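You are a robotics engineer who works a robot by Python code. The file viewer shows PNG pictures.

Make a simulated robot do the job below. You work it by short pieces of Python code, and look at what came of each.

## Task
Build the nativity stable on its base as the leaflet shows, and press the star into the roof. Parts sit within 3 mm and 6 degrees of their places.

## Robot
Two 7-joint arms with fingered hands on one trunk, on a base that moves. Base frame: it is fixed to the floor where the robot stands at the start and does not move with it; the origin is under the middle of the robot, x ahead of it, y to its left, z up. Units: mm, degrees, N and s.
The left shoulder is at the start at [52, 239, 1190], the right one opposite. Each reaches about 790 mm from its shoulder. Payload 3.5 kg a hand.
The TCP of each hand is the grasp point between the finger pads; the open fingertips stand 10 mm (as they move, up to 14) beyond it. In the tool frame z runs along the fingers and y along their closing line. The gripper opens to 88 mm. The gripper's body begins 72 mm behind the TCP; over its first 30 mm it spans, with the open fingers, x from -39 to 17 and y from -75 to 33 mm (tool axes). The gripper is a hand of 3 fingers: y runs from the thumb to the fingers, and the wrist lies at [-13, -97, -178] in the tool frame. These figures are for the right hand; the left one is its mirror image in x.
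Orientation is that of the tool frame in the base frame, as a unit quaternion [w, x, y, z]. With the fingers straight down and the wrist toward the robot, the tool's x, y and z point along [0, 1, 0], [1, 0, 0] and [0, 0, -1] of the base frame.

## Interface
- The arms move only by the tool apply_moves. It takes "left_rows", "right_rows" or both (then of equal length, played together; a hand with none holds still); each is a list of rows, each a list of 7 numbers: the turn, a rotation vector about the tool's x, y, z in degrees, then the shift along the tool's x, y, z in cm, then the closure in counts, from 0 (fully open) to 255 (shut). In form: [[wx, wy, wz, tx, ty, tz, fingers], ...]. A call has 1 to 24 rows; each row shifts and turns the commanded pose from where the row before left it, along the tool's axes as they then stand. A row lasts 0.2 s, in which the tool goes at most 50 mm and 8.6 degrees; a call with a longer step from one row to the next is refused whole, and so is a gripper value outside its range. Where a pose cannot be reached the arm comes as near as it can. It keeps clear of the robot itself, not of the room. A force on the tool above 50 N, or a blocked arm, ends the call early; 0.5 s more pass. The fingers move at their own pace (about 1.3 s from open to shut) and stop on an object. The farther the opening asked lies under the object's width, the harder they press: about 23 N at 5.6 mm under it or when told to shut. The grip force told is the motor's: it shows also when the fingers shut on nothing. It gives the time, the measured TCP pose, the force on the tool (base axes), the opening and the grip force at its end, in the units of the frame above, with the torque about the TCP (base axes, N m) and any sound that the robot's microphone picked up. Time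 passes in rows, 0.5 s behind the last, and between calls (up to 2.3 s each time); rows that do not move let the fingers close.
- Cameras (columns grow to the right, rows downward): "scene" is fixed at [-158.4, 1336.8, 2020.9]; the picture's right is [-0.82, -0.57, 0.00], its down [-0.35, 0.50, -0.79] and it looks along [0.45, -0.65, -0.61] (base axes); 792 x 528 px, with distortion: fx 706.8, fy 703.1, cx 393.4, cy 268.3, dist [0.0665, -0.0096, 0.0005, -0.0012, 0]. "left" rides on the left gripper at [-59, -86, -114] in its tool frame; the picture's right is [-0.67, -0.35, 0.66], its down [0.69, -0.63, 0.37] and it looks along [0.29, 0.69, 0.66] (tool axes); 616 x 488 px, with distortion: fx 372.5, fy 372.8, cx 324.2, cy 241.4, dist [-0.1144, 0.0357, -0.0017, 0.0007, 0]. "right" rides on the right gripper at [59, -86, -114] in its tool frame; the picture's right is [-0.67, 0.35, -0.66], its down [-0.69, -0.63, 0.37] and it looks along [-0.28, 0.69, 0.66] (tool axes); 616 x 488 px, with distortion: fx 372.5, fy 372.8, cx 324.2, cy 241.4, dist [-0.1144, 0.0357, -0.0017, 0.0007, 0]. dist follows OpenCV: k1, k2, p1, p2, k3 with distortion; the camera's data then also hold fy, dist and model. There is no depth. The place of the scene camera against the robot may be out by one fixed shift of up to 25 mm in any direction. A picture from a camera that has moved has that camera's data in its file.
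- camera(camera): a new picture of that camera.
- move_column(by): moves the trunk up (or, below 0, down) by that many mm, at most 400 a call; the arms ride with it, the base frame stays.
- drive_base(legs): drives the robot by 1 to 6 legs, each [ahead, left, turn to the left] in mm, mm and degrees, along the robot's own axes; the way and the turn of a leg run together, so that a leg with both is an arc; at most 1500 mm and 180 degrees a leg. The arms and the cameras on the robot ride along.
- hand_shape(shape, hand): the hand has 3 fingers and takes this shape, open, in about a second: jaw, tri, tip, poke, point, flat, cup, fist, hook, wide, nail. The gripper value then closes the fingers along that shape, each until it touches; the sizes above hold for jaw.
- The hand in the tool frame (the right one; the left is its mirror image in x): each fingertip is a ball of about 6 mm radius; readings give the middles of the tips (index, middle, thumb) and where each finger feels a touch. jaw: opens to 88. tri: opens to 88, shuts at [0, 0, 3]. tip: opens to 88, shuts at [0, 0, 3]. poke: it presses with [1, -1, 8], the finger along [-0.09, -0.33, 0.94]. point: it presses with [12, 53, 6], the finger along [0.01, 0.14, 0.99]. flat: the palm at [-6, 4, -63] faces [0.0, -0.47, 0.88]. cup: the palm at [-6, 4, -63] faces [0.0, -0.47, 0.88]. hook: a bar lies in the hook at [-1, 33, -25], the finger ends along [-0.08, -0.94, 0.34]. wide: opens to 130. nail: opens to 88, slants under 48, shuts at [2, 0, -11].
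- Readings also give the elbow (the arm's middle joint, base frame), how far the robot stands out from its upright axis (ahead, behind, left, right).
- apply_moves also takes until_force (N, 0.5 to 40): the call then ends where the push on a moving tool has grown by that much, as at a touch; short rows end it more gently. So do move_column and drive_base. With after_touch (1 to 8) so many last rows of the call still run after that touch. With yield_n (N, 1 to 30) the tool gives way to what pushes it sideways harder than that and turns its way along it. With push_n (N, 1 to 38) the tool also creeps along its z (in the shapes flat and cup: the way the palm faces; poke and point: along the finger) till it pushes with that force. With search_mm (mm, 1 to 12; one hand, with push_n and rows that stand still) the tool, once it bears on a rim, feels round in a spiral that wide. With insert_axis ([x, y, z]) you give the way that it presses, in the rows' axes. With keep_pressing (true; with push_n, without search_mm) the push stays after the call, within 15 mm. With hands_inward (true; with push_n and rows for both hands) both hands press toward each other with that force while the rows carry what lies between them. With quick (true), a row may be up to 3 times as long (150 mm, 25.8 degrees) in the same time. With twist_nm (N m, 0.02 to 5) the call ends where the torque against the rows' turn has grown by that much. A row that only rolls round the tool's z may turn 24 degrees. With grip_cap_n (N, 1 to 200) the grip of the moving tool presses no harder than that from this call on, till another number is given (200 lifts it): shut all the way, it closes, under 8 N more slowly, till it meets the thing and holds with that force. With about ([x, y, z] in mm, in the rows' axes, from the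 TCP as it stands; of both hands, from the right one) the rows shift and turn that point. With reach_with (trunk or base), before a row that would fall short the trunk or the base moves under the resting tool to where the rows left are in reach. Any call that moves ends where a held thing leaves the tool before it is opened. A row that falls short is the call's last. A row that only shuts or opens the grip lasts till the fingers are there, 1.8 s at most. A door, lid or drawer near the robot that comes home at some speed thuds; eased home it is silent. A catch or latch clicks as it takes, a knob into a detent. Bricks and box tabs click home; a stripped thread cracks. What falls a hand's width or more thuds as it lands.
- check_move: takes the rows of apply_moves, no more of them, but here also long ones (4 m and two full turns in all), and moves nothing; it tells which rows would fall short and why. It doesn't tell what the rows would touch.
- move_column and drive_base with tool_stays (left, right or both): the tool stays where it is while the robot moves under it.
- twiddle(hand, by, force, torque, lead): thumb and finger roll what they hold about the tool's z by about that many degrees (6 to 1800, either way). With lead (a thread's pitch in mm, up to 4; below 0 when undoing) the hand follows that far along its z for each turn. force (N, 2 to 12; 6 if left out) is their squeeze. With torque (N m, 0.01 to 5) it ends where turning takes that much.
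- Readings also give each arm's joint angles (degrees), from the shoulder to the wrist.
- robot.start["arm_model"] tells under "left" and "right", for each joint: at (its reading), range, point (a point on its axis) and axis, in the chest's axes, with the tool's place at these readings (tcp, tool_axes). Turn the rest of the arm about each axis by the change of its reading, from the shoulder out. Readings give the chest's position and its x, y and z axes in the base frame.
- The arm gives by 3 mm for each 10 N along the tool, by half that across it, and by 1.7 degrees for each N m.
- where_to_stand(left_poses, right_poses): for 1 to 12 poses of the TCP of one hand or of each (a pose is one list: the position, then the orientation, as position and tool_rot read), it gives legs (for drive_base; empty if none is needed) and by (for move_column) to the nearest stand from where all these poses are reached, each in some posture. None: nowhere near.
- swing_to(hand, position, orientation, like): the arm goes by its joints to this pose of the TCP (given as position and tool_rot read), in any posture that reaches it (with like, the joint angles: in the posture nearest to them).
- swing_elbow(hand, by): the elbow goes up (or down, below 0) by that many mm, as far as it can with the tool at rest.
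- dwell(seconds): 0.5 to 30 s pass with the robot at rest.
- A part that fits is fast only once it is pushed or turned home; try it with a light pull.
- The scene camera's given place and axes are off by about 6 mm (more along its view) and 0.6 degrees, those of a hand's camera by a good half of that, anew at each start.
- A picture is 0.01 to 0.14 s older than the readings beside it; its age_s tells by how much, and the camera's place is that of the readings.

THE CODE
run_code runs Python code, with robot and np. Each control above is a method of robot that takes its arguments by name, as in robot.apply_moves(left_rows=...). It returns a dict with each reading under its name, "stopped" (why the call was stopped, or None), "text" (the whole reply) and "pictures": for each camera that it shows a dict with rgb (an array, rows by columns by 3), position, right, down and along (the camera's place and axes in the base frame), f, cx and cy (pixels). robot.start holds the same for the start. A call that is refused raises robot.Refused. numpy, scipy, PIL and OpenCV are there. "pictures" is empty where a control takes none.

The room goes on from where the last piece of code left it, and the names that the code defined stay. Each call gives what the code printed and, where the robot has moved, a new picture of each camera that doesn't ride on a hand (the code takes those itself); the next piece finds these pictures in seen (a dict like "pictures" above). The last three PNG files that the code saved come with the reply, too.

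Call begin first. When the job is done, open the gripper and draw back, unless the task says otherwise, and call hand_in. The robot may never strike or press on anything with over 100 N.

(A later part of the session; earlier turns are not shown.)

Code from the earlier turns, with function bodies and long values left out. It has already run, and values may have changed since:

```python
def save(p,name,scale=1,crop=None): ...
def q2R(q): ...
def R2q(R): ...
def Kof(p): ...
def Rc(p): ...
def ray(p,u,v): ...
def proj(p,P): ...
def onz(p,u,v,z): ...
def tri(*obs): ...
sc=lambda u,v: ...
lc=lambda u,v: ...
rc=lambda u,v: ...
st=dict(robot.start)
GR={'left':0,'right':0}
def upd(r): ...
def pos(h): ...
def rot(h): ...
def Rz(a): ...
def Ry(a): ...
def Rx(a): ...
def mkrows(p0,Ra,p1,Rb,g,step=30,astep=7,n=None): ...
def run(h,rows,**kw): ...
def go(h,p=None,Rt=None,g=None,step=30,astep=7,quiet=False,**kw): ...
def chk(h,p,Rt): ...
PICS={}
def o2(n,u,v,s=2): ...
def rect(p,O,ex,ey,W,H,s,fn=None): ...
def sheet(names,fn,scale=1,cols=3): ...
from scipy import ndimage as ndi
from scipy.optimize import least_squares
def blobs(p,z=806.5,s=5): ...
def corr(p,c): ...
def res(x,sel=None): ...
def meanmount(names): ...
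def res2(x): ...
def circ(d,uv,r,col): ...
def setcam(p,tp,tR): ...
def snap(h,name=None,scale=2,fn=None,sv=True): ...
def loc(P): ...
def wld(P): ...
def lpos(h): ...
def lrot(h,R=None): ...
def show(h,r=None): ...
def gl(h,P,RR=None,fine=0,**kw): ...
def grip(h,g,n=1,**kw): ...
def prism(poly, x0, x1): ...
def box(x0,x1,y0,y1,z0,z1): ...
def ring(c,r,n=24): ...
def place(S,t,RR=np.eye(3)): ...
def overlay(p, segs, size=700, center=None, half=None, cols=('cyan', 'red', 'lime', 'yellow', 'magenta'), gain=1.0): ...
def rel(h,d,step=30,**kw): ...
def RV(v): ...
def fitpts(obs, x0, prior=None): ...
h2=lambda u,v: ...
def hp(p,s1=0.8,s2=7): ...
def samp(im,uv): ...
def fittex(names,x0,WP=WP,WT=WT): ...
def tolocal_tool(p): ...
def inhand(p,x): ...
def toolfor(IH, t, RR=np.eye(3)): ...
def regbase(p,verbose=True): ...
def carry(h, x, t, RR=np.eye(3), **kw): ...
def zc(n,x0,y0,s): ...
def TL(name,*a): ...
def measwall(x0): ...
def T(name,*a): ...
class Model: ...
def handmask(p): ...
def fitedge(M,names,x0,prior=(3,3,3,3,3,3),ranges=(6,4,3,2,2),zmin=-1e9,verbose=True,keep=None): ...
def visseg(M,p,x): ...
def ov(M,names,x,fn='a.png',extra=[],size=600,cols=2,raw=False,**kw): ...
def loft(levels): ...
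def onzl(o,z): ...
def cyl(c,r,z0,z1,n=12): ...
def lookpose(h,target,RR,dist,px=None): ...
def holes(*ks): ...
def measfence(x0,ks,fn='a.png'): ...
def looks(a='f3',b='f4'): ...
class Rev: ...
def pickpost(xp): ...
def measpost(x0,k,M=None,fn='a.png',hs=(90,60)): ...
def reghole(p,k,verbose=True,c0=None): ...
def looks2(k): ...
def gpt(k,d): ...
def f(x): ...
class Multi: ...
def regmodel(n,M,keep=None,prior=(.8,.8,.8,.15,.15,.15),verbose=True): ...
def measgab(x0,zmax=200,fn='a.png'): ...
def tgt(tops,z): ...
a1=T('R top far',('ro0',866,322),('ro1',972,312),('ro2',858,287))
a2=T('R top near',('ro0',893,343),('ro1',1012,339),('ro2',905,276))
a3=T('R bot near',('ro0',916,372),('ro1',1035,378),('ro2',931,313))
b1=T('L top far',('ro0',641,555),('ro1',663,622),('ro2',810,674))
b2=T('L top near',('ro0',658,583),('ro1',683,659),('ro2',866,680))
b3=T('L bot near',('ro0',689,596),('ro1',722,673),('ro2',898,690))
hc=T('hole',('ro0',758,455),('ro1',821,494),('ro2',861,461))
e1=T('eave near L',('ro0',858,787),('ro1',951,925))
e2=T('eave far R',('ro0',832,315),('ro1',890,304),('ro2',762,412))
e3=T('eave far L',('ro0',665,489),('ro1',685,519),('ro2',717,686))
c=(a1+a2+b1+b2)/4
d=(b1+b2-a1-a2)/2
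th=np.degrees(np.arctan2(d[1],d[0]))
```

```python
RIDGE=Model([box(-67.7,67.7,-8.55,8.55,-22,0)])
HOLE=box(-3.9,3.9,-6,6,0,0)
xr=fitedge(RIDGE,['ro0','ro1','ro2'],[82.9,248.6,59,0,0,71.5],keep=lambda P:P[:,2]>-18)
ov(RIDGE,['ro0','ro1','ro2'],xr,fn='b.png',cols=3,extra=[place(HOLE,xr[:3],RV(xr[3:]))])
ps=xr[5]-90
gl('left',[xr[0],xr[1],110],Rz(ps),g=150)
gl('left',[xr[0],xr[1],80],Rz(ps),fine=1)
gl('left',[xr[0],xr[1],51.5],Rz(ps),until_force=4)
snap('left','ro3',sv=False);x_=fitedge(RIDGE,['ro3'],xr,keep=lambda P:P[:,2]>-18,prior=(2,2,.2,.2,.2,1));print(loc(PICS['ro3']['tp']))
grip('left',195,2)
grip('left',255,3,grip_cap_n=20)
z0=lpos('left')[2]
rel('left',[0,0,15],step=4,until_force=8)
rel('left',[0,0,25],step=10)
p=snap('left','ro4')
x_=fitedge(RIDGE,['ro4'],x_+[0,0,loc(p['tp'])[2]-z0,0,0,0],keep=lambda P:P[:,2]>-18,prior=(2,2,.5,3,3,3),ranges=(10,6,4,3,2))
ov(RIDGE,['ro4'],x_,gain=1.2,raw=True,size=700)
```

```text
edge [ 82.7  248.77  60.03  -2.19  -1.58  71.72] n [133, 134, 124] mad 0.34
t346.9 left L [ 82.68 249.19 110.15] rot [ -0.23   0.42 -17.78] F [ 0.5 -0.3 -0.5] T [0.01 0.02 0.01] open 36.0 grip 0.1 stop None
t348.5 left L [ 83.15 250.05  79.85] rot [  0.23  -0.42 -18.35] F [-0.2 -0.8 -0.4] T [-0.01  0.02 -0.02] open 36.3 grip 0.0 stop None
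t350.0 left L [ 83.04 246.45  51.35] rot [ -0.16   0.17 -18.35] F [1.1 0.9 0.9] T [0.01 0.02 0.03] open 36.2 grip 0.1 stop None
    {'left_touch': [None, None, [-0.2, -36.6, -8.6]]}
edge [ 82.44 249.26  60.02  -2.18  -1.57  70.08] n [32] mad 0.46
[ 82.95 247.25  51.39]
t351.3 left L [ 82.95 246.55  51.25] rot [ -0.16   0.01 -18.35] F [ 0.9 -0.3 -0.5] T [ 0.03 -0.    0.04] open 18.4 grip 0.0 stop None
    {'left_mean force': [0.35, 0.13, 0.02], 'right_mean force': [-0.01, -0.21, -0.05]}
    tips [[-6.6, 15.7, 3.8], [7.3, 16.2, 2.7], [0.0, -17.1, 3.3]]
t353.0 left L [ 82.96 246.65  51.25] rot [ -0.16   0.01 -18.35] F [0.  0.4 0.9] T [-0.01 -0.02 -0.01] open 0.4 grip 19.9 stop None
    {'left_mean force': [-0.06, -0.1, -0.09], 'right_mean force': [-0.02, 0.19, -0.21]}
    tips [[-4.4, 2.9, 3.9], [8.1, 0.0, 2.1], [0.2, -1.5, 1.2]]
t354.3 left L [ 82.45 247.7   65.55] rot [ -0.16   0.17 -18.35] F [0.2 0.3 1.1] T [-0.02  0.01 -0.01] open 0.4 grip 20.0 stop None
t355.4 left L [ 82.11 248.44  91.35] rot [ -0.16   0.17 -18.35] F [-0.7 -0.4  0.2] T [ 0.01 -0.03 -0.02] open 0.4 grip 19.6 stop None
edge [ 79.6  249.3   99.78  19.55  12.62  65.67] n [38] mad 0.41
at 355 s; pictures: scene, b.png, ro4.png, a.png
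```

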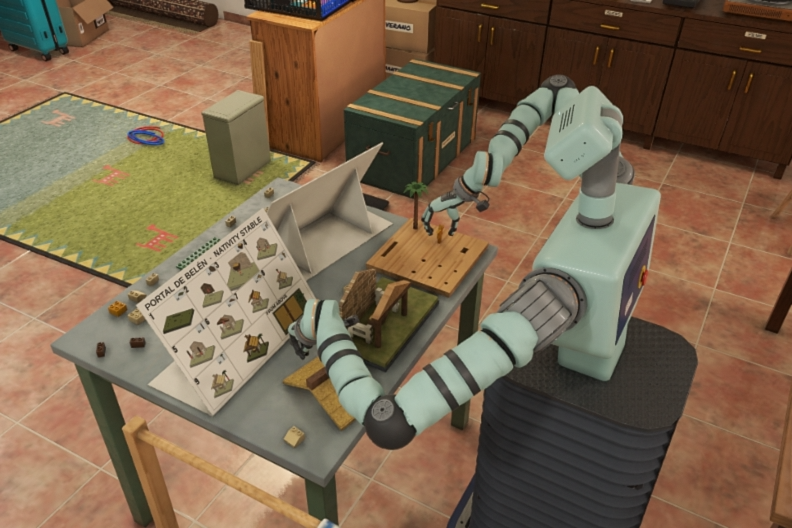

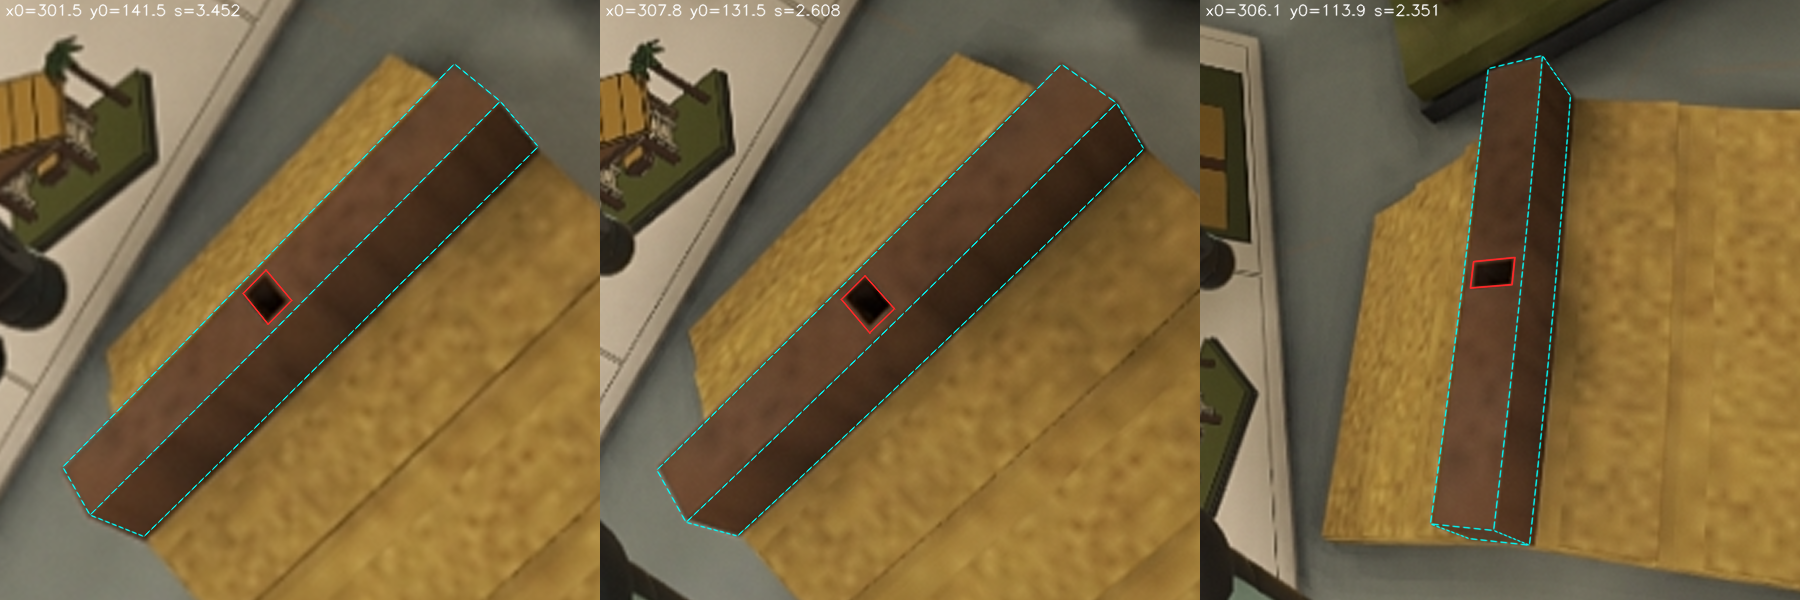

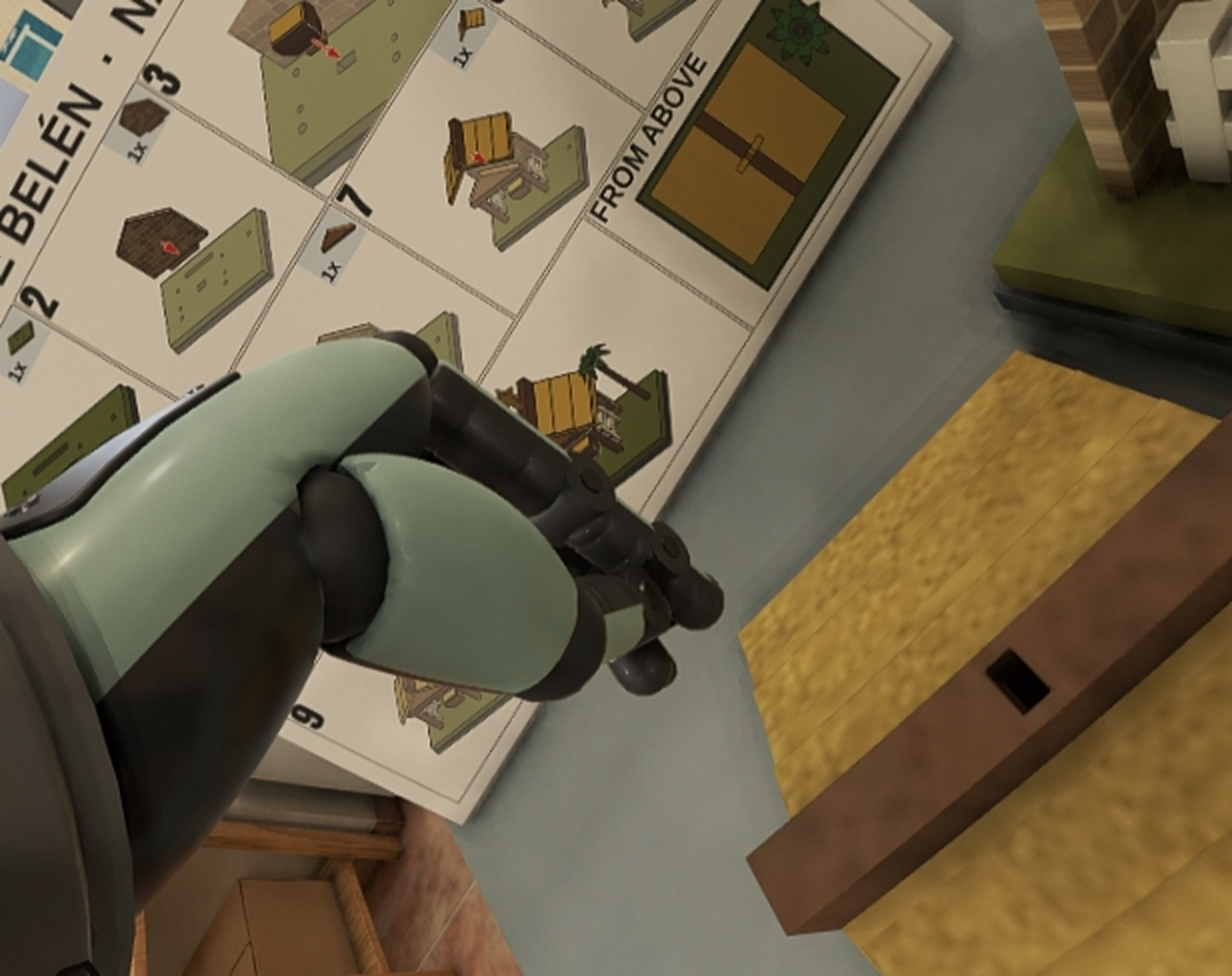

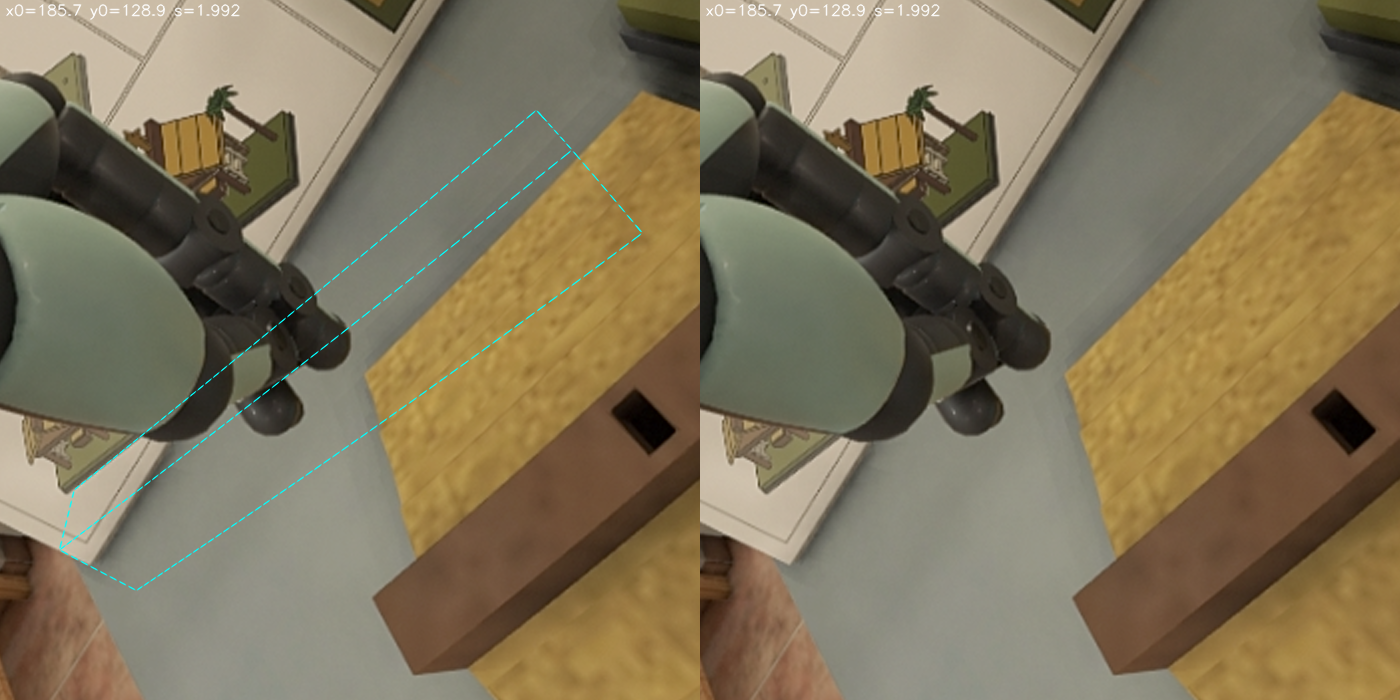

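```python
save(PICS['ro3'],'b.png',2)
save(seen['scene'],'c.png',4,(230,270,450,470))
grip('left',150,3)
gl('left',[40,290,140],Rz(-20))
snap('left','ro5');
```

```text
t357.0 left L [ 82.2  248.33  91.15] rot [ -0.16   0.01 -18.35] F [-0.6 -0.2  0. ] T [0.   0.04 0.03] open 36.4 grip 0.1 stop None
    {'left_mean force': [0.07, -0.2, 0.1], 'right_mean force': [0.02, -0.1, -0.19]}
    tips [[-6.7, 24.0, 3.9], [7.4, 24.1, 2.4], [-0.4, -25.1, 1.8]]
t358.1 left L [ 38.67 291.   138.35] rot [  0.24  -0.09 -19.98] F [ 0.3 -0.3 -0.1] T [ 0.02 -0.02  0.  ] open 36.4 grip 0.1 stop None
at 358 s; pictures: scene, b.png, c.png, ro5.png
```

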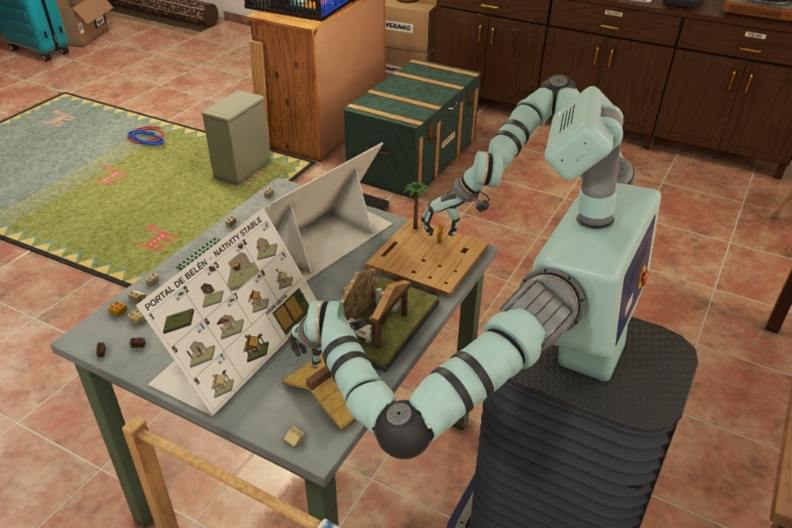

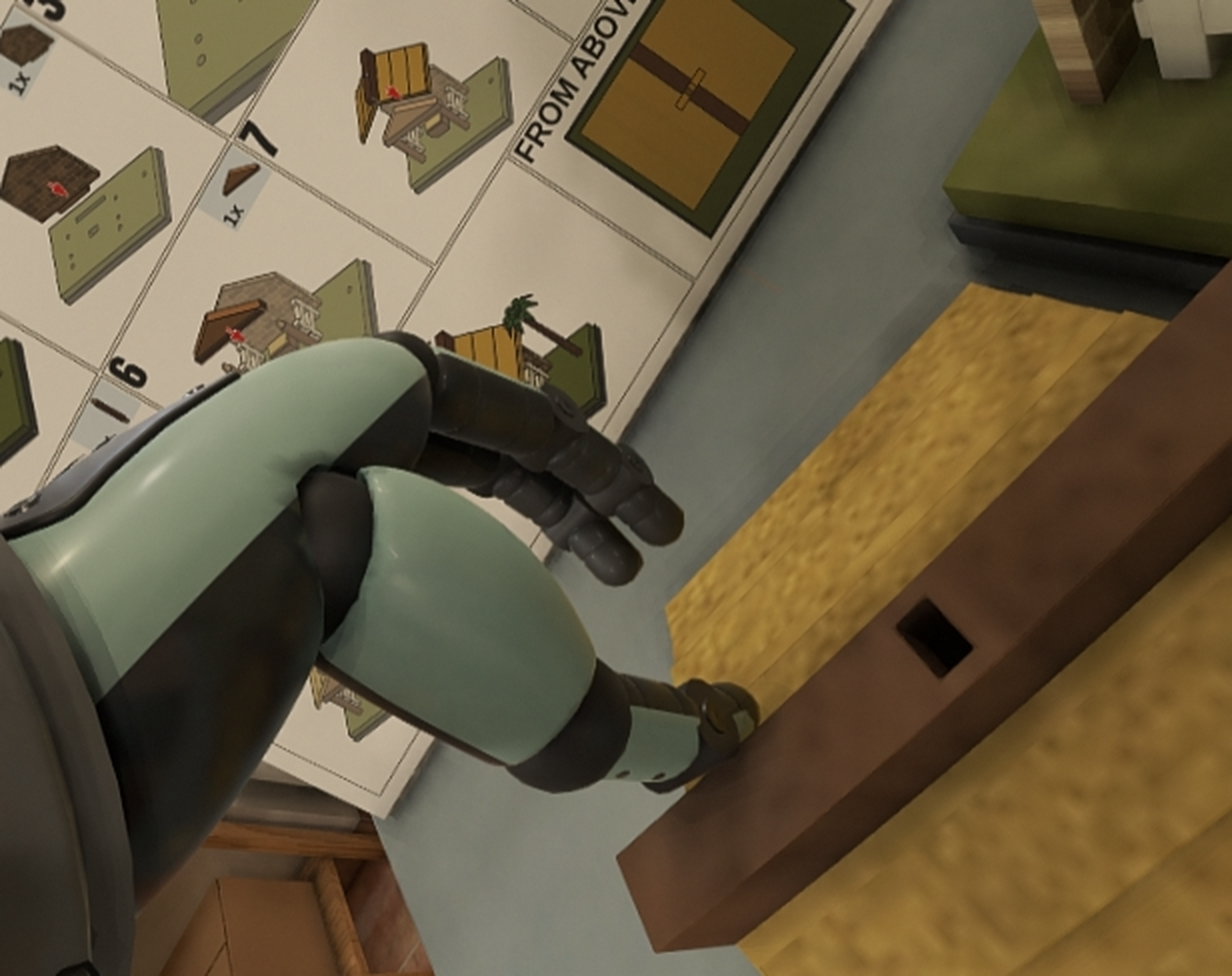

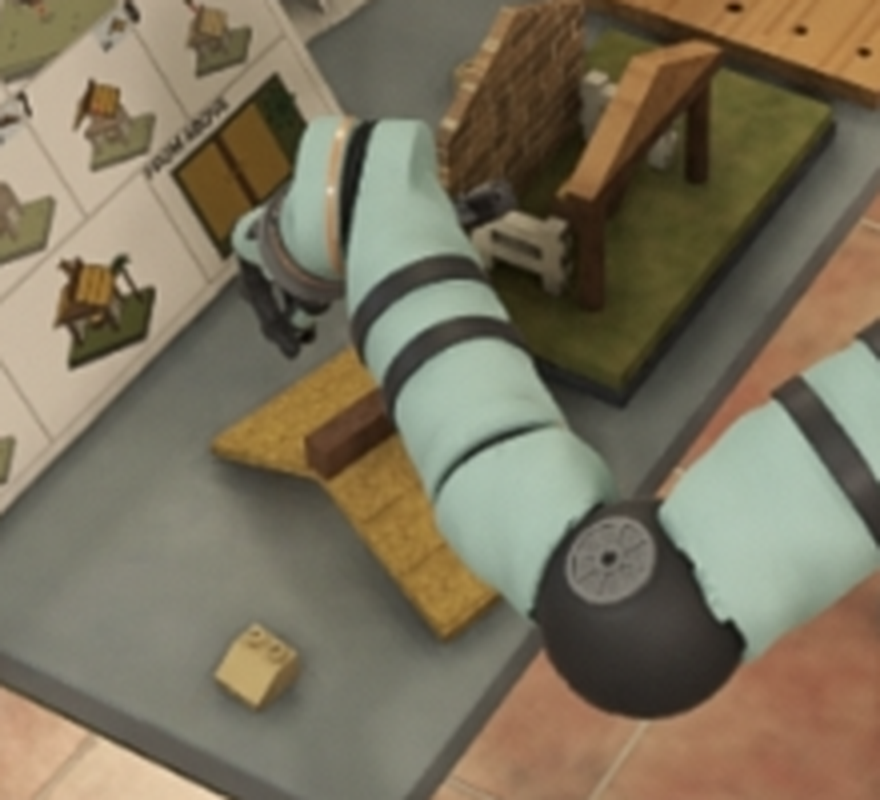

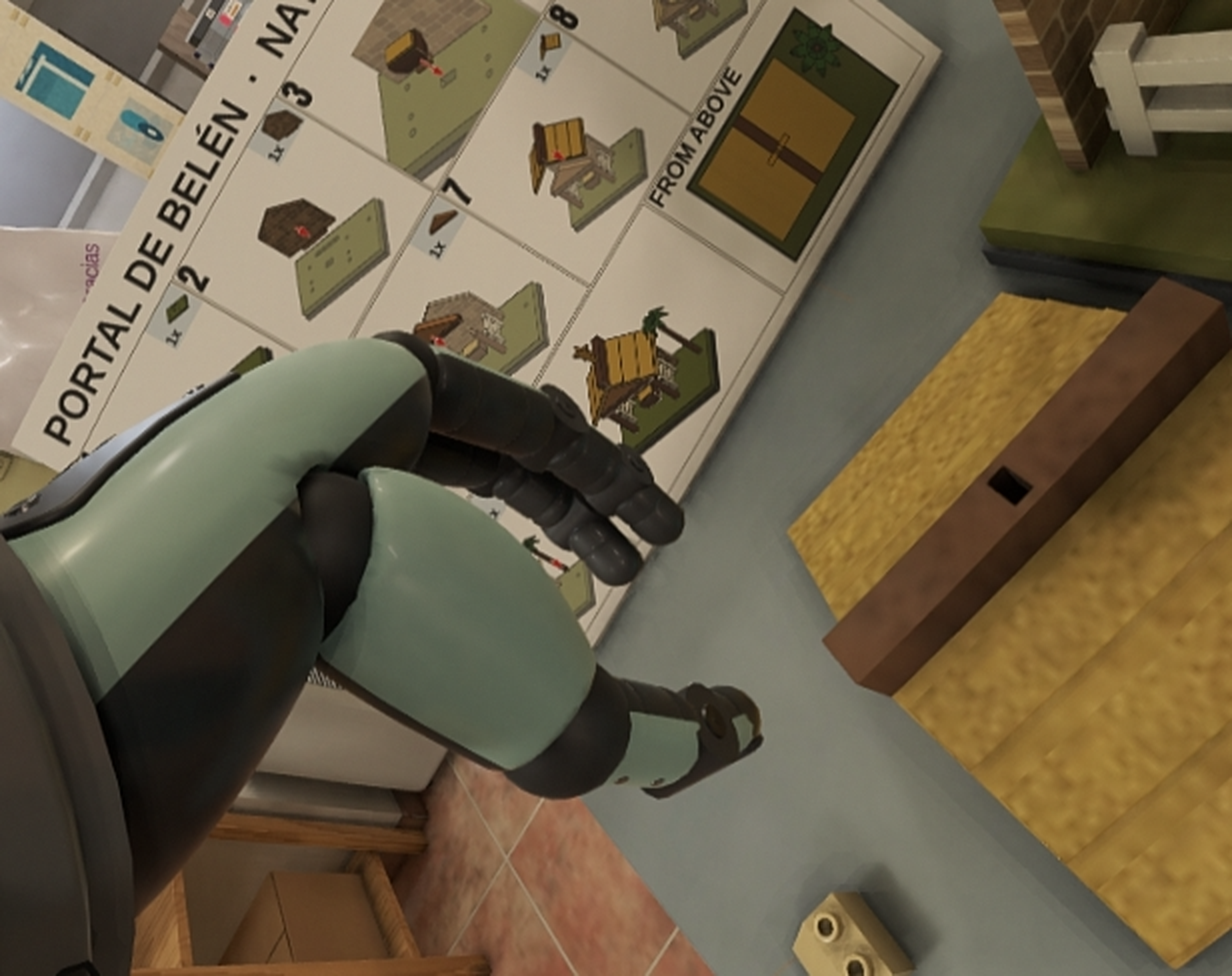

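```python
pk=[('ro5',[-67.7,-8.55,0],*h2(1163,277)),('ro5',[-67.7,8.55,0],*h2(1222,305)),('ro5',[67.7,-8.55,0],*h2(822,639)),('ro5',[67.7,8.55,0],*h2(858,683)),('ro5',[67.7,8.55,-22],*h2(892,697)),('ro5',[0,0,0],*h2(1010,485)),('ro4',[0,0,0],*h2(1018,680)),('ro4',[67.7,-8.55,0],*h2(746,860)),('ro4',[67.7,8.55,0],*h2(788,936))]
xr=fitpts(pk,[35,230,59,0,0,71.5])
kp=lambda P:P[:,2]>-18
xr=fitedge(RIDGE,['ro5','ro4'],xr,keep=kp,prior=(2,2,1,.3,.3,2))
ps=xr[5]-90
gl('left',[xr[0],xr[1],85],Rz(ps),fine=1)
snap('left','ro6');x_=fitedge(RIDGE,['ro6'],xr,keep=kp,prior=(2,2,.2,.2,.2,1))
ov(RIDGE,['ro6','ro5'],xr,size=700)
```

```text
fit [ 27.87 220.54  58.76   1.27   0.65  75.27] res [-0.7  0.4 -0.6 -1.1 -0.8  0.3 -2.  -0.5 -1.6 -0.5 -1.  -0.   2.3  1.1  1.8 -0.   0.6  0.1]
edge [ 31.13 221.7   52.66  -7.84  -8.33  75.87] n [120, 102] mad 0.27
t359.7 left L [ 29.8  223.22  84.75] rot [ -0.08   0.08 -14.11] F [0.  0.2 0.8] T [-0.01 -0.01 -0.01] open 36.4 grip 0.0 stop None
edge [ 33.13 224.58  52.62  -7.8   -8.31  75.97] n [87] mad 0.25
at 360 s; pictures: scene, ro6.png, a.png
```

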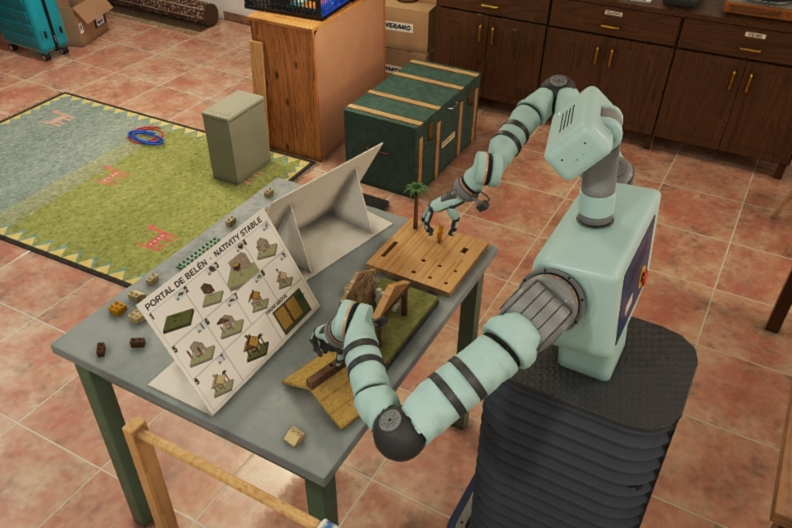

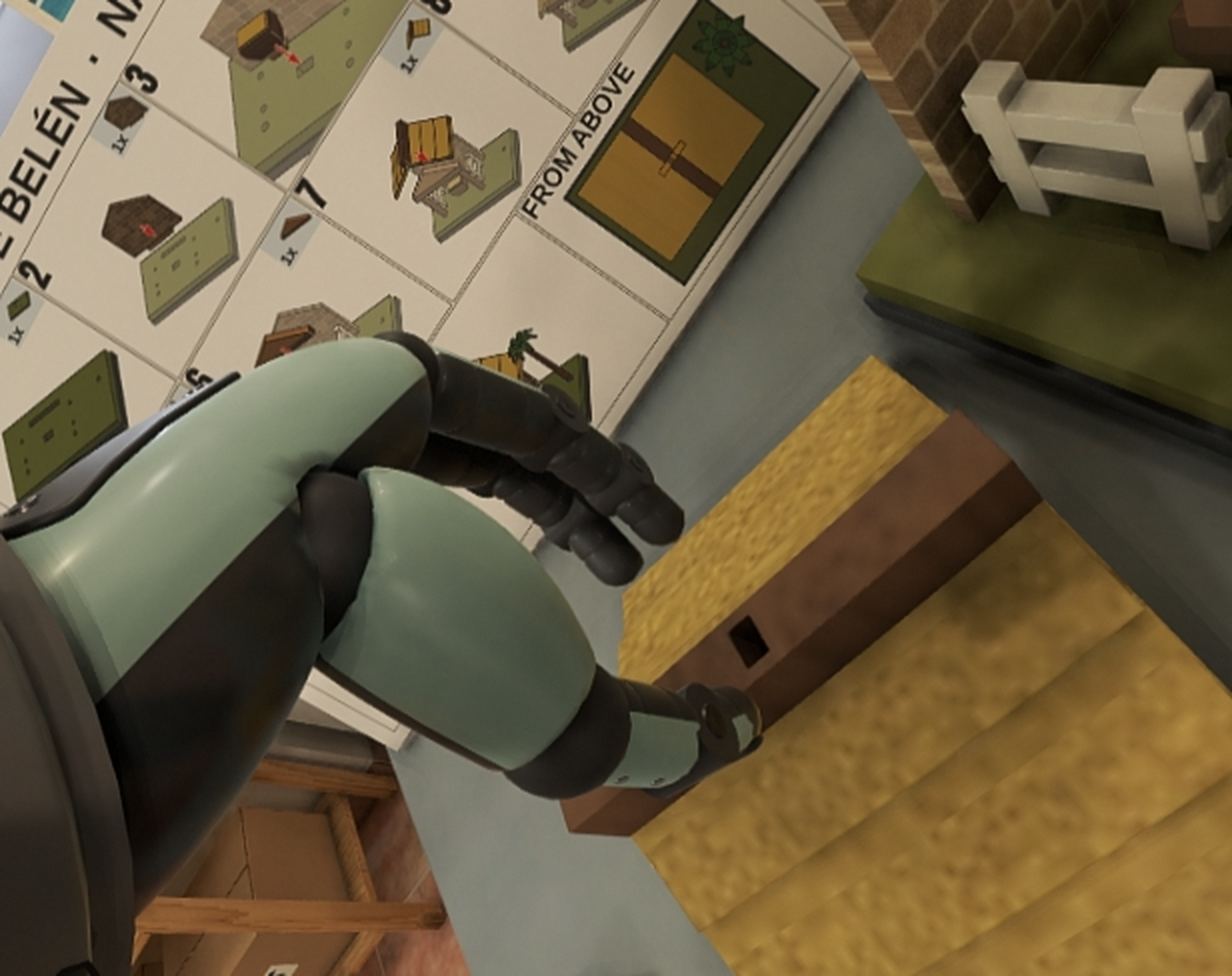

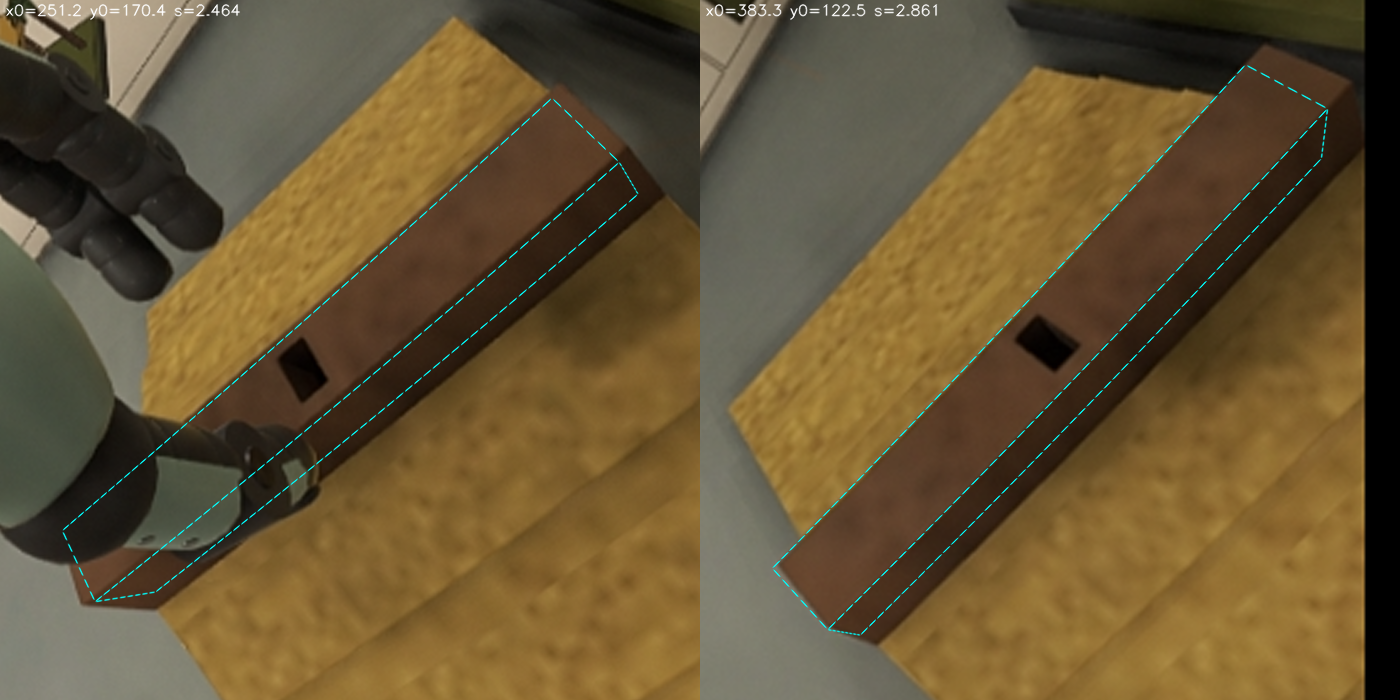

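```python
import inspect
def fitedge(M,names,x0,prior=(3,3,3,3,3,3),ranges=(6,4,3,2,2),zmin=-1e9,verbose=True,keep=None):
    x0=np.array(x0,float);x=x0.copy()
    ims={n:ndi.gaussian_filter(np.sqrt(PICS[n]['rgb'].astype(float)),(.6,.6,0)) for n in names};hm={n:handmask(PICS[n]) for n in names}
    for rg in ranges:
        D=[]
        for n in names:
            p=PICS[n];Rm=RV(x[3:]);cam=Rm.T@(loc(p['position'])-x[:3]);v=M.vis(cam);v=v&((M.P@Rm.T+x[:3])[:,2]>zmin)
            if keep is not None: v&=keep(M.P)
            P=M.P[v];uv=proj(p,wld(P@Rm.T+x[:3]));t=proj(p,wld((P+M.D[v]*.5)@Rm.T+x[:3]))-uv
            t/=np.linalg.norm(t,axis=1)[:,None]+1e-9;nn=np.c_[-t[:,1],t[:,0]]
            ss=np.arange(-rg-.5,rg+.51,.25);Q=uv[:,None]+ss[None,:,None]*nn[:,None]
            val=np.stack([sum(samp(ims[n][...,c],(Q+k*t[:,None]).reshape(-1,2)) for k in(-1,0,1)).reshape(len(P),-1)/3 for c in range(3)],-1)
            g=np.linalg.norm(val[:,4:]-val[:,:-4],axis=2);sc_=ss[2:-2]
            j=np.argmax(g*np.exp(-.5*(sc_/(rg*1.2))**2),1);gm=g[np.arange(len(P)),j]
            ok=(gm>0.3)&(j>0)&(j<len(sc_)-1)&(samp(hm[n].astype(float),uv)<.5)&(uv[:,0]>4)&(uv[:,0]<611)&(uv[:,1]>4)&(uv[:,1]<483)
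            D.append((p,P[ok],(uv+sc_[j][:,None]*nn)[ok],nn[ok],np.sqrt(np.minimum(gm[ok],1.2))))
        fs=max(.7,rg/3)
        def raw(x): return np.concatenate([((proj(p,wld(P@RV(x[3:]).T+x[:3]))-q)*nn).sum(1)*w for p,P,q,nn,w in D if len(P)])
        def f(x):
            r=raw(x);return np.r_[.6*np.sign(r)*fs*np.sqrt(np.log1p((r/fs)**2)),(x-x0)/np.array(prior)]
        x=least_squares(f,x).x
    if verbose: print('edge',x,'n',[len(d[1]) for d in D],'mad',np.median(np.abs(raw(x))).round(2))
    return x
class Plus:
    def __init__(s,M,segs):
        s.M=M;s.E=Model.__new__(Model);P=[];D=[]
        for a,b in segs:
            L_=np.linalg.norm(b-a)
            if L_<1: continue
            n=max(1,int(L_/1.0))
            for t in (np.arange(n)+.5)/n:
                if 1<t*L_<L_-1: P.append(a+t*(b-a));D.append((b-a)/L_)
        s.p=np.array(P);s.d=np.array(D)
    def vis(s,cam):
        v=s.M.vis(cam);s.P=np.r_[s.M.P,s.p];s.D=np.r_[s.M.D,s.d];return np.r_[v,np.full(len(s.p),cam[2]>s.p[0,2]+5)]
HOLE=np.array([([-3.6,-5.7,0],[3.6,-5.7,0]),([3.6,-5.7,0],[3.6,5.7,0]),([3.6,5.7,0],[-3.6,5.7,0]),([-3.6,5.7,0],[-3.6,-5.7,0])],float)
RIDGE=Plus(Model([box(-67.7,67.7,-8.55,8.55,-22,0)]),HOLE)
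xr=fitedge(RIDGE,['ro6','ro5','ro4'],[27.9,220.5,59.3,0,0,75.3],prior=(2,2,.3,.1,.1,2))
x_=fitedge(RIDGE,['ro6'],xr,prior=(2,2,.2,.1,.1,1))
ov(RIDGE,['ro6','ro5'],xr,size=700)
```

```text
edge [ 27.75 220.64  59.2   -0.01   0.03  75.22] n [188, 208, 111] mad 0.78
edge [ 27.59 220.46  59.33   0.01   0.05  75.43] n [185] mad 0.29
at 360 s; pictures: a.png
```

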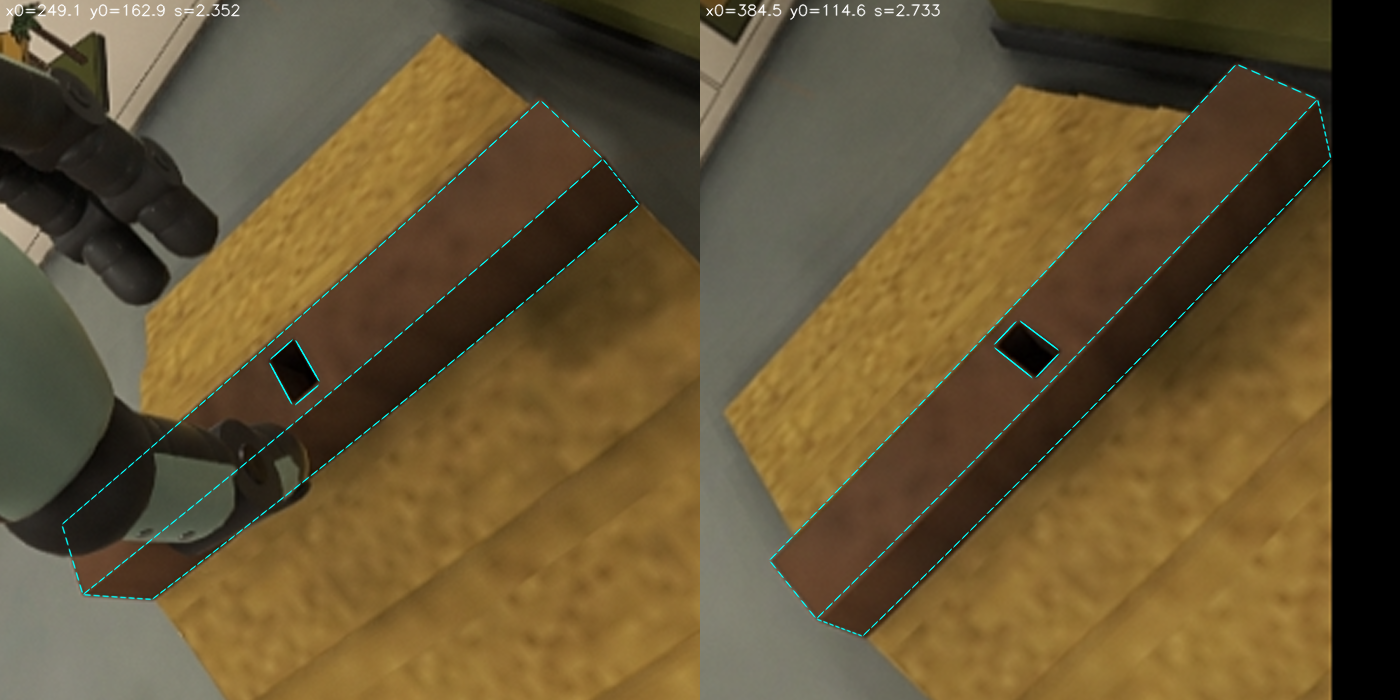

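```python
ps=xr[5]-90
gl('left',[27.7,220.5,74],Rz(ps),fine=1)
snap('left','ro7',sv=False);x_=fitedge(RIDGE,['ro7'],xr,prior=(2,2,.2,.1,.1,1))
gl('left',[x_[0],x_[1],51.5],Rz(ps),until_force=4)
snap('left','ro7');x_=fitedge(RIDGE,['ro7'],xr,prior=(2,2,.2,.1,.1,1));print(loc(PICS['ro7']['tp']))
```

```text
t360.8 left L [ 27.86 218.27  74.75] rot [  0.   0. -15.] F [-0.3  0.4  0.8] T [-0.   -0.02 -0.03] open 36.4 grip 0.0 stop None
edge [ 28.01 219.97  59.28   0.     0.05  75.33] n [178] mad 0.52
t362.2 left L [ 28.13 222.47  52.05] rot [  0.01   0.16 -14.52] F [ 0.3  0.2 -0.4] T [-0.01  0.01 -0.01] open 36.4 grip 0.0 stop None
edge [ 28.56 221.12  59.4    0.01   0.04  75.37] n [171] mad 0.55
[ 27.75 222.52  52.3 ]
at 362 s; pictures: scene, ro7.png
```

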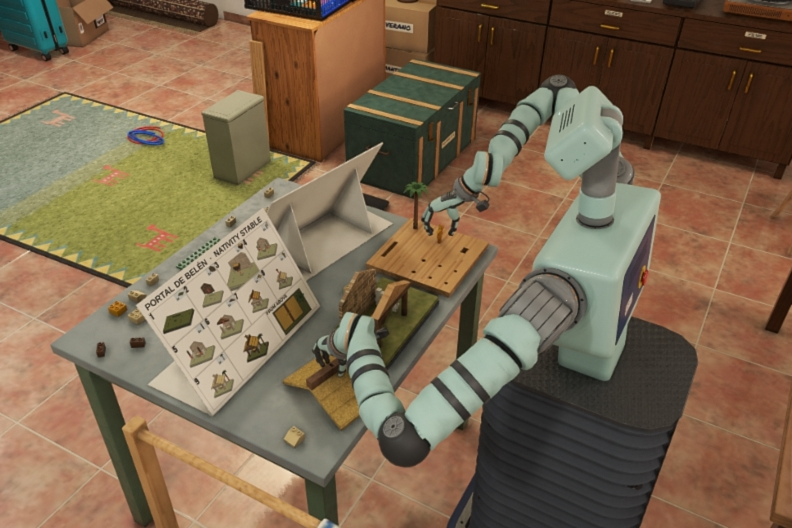

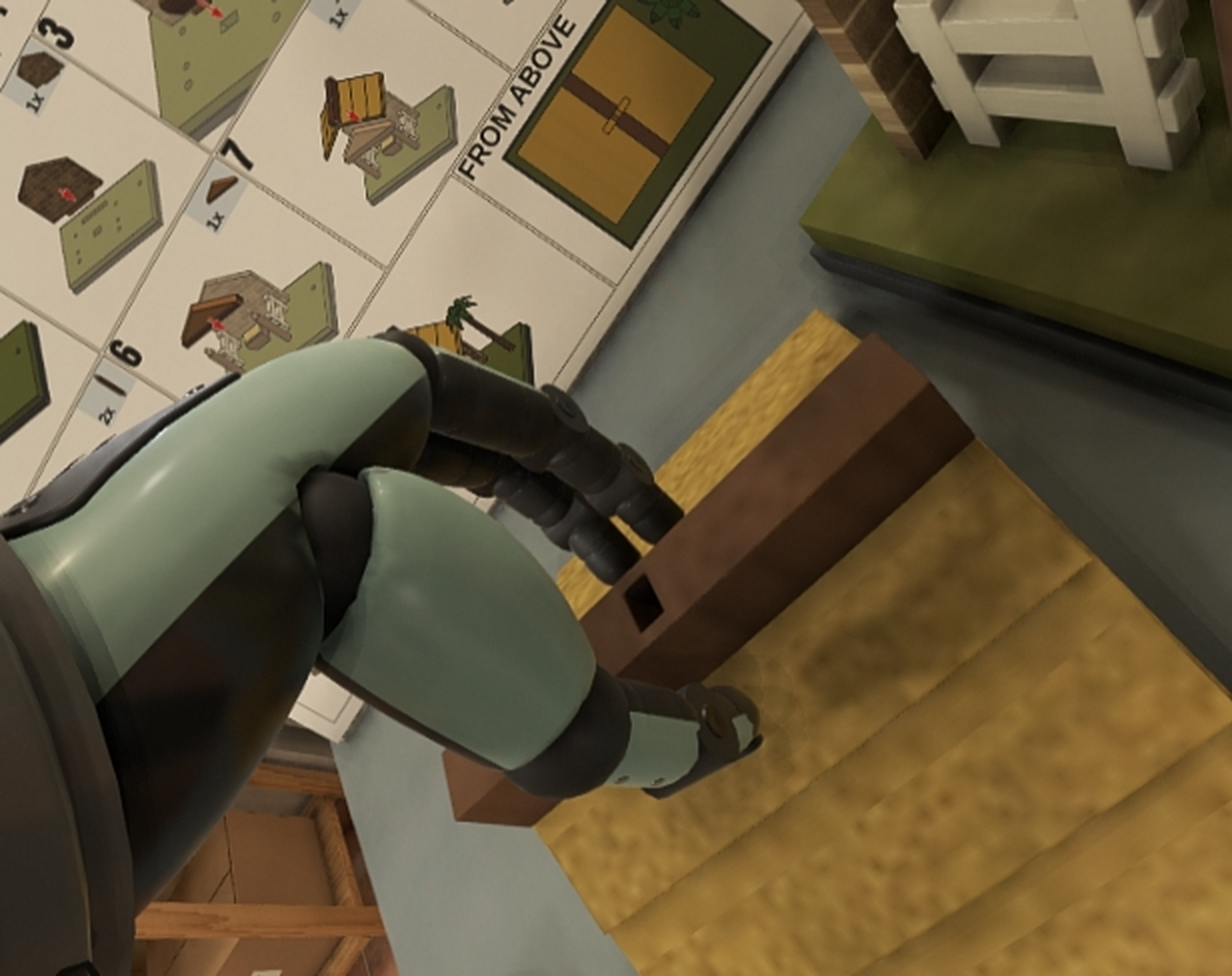

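```python
rel('left',[0.4,-1.3,-1])
grip('left',195,2)
grip('left',255,3,grip_cap_n=20)
z0=lpos('left')[2]
if st['left_opening']>5:
    rel('left',[0,0,12],step=4,until_force=8)
    rel('left',[0,0,20],step=10)
    p=snap('left','ro8')
    x_=fitedge(RIDGE,['ro8'],x_+[0,0,loc(p['tp'])[2]-z0,0,0,0],prior=(2,2,.5,3,3,3),ranges=(10,6,4,3,2))
    IH=inhand(p,x_);print(IH[0],IH[1])
    ov(RIDGE,['ro8'],x_,gain=1.2,raw=True,size=700)
```

```text
t362.7 left L [ 28.76 220.5   50.45] rot [  0.01   0.16 -14.52] F [-0.5  1.   0.4] T [-0.04  0.    0.01] open 36.4 grip 0.0 stop None
t364.2 left L [ 28.66 220.51  50.55] rot [  0.01   0.16 -14.52] F [ 0.1 -0.3 -0.7] T [ 0.03 -0.02 -0.01] open 20.4 grip 0.1 stop None
    {'left_mean force': [0.05, -0.16, -0.26], 'right_mean force': [0.01, 0.15, 0.23]}
    tips [[-6.9, 16.1, 3.5], [7.4, 16.7, 3.6], [0.1, -16.7, 2.8]]
t365.2 left L [ 28.56 220.52  50.35] rot [  0.01   0.16 -14.52] F [-0.2  0.2  0.1] T [ 0.01 -0.04 -0.02] open 11.8 grip 19.9 stop None
    {'left_mean force': [0.63, 0.18, 0.11], 'left_touch': [[-8.4, 9.8, 3.2], [7.7, 9.2, 3.4], [0.0, -9.2, 1.5]], 'right_mean force': [-0.05, -0.16, 0.11]}
    tips [[-8.0, 11.9, 3.4], [8.2, 11.4, 4.0], [0.4, -13.3, 2.1]]
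t366.2 left L [ 28.78 221.91  63.85] rot [  0.01   0.16 -14.43] F [ 0.   0.1 -1.2] T [0.   0.04 0.01] open 11.1 grip 20.1 stop None
    {'left_touch': [[-7.9, 9.8, 2.6], [8.3, 8.9, 3.7], [-0.1, -8.6, 1.3]]}
t367.1 left L [ 28.96 221.69  83.85] rot [  0.01   0.16 -14.52] F [-0.1 -0.7 -1.4] T [-0.01 -0.01  0.01] open 11.1 grip 20.0 stop None
    {'left_touch': [[-8.0, 8.7, 2.6], [8.1, 8.7, 4.1], [0.2, -8.6, 2.6]]}
edge [ 27.59 222.24  93.19   1.19   1.2   76.19] n [175] mad 0.25
[-0.27 -1.2  -9.05] [[ 1.   -0.01  0.  ]
 [-0.01 -1.    0.02]
 [ 0.   -0.02 -1.  ]]
at 367 s; pictures: scene, ro8.png, a.png
```

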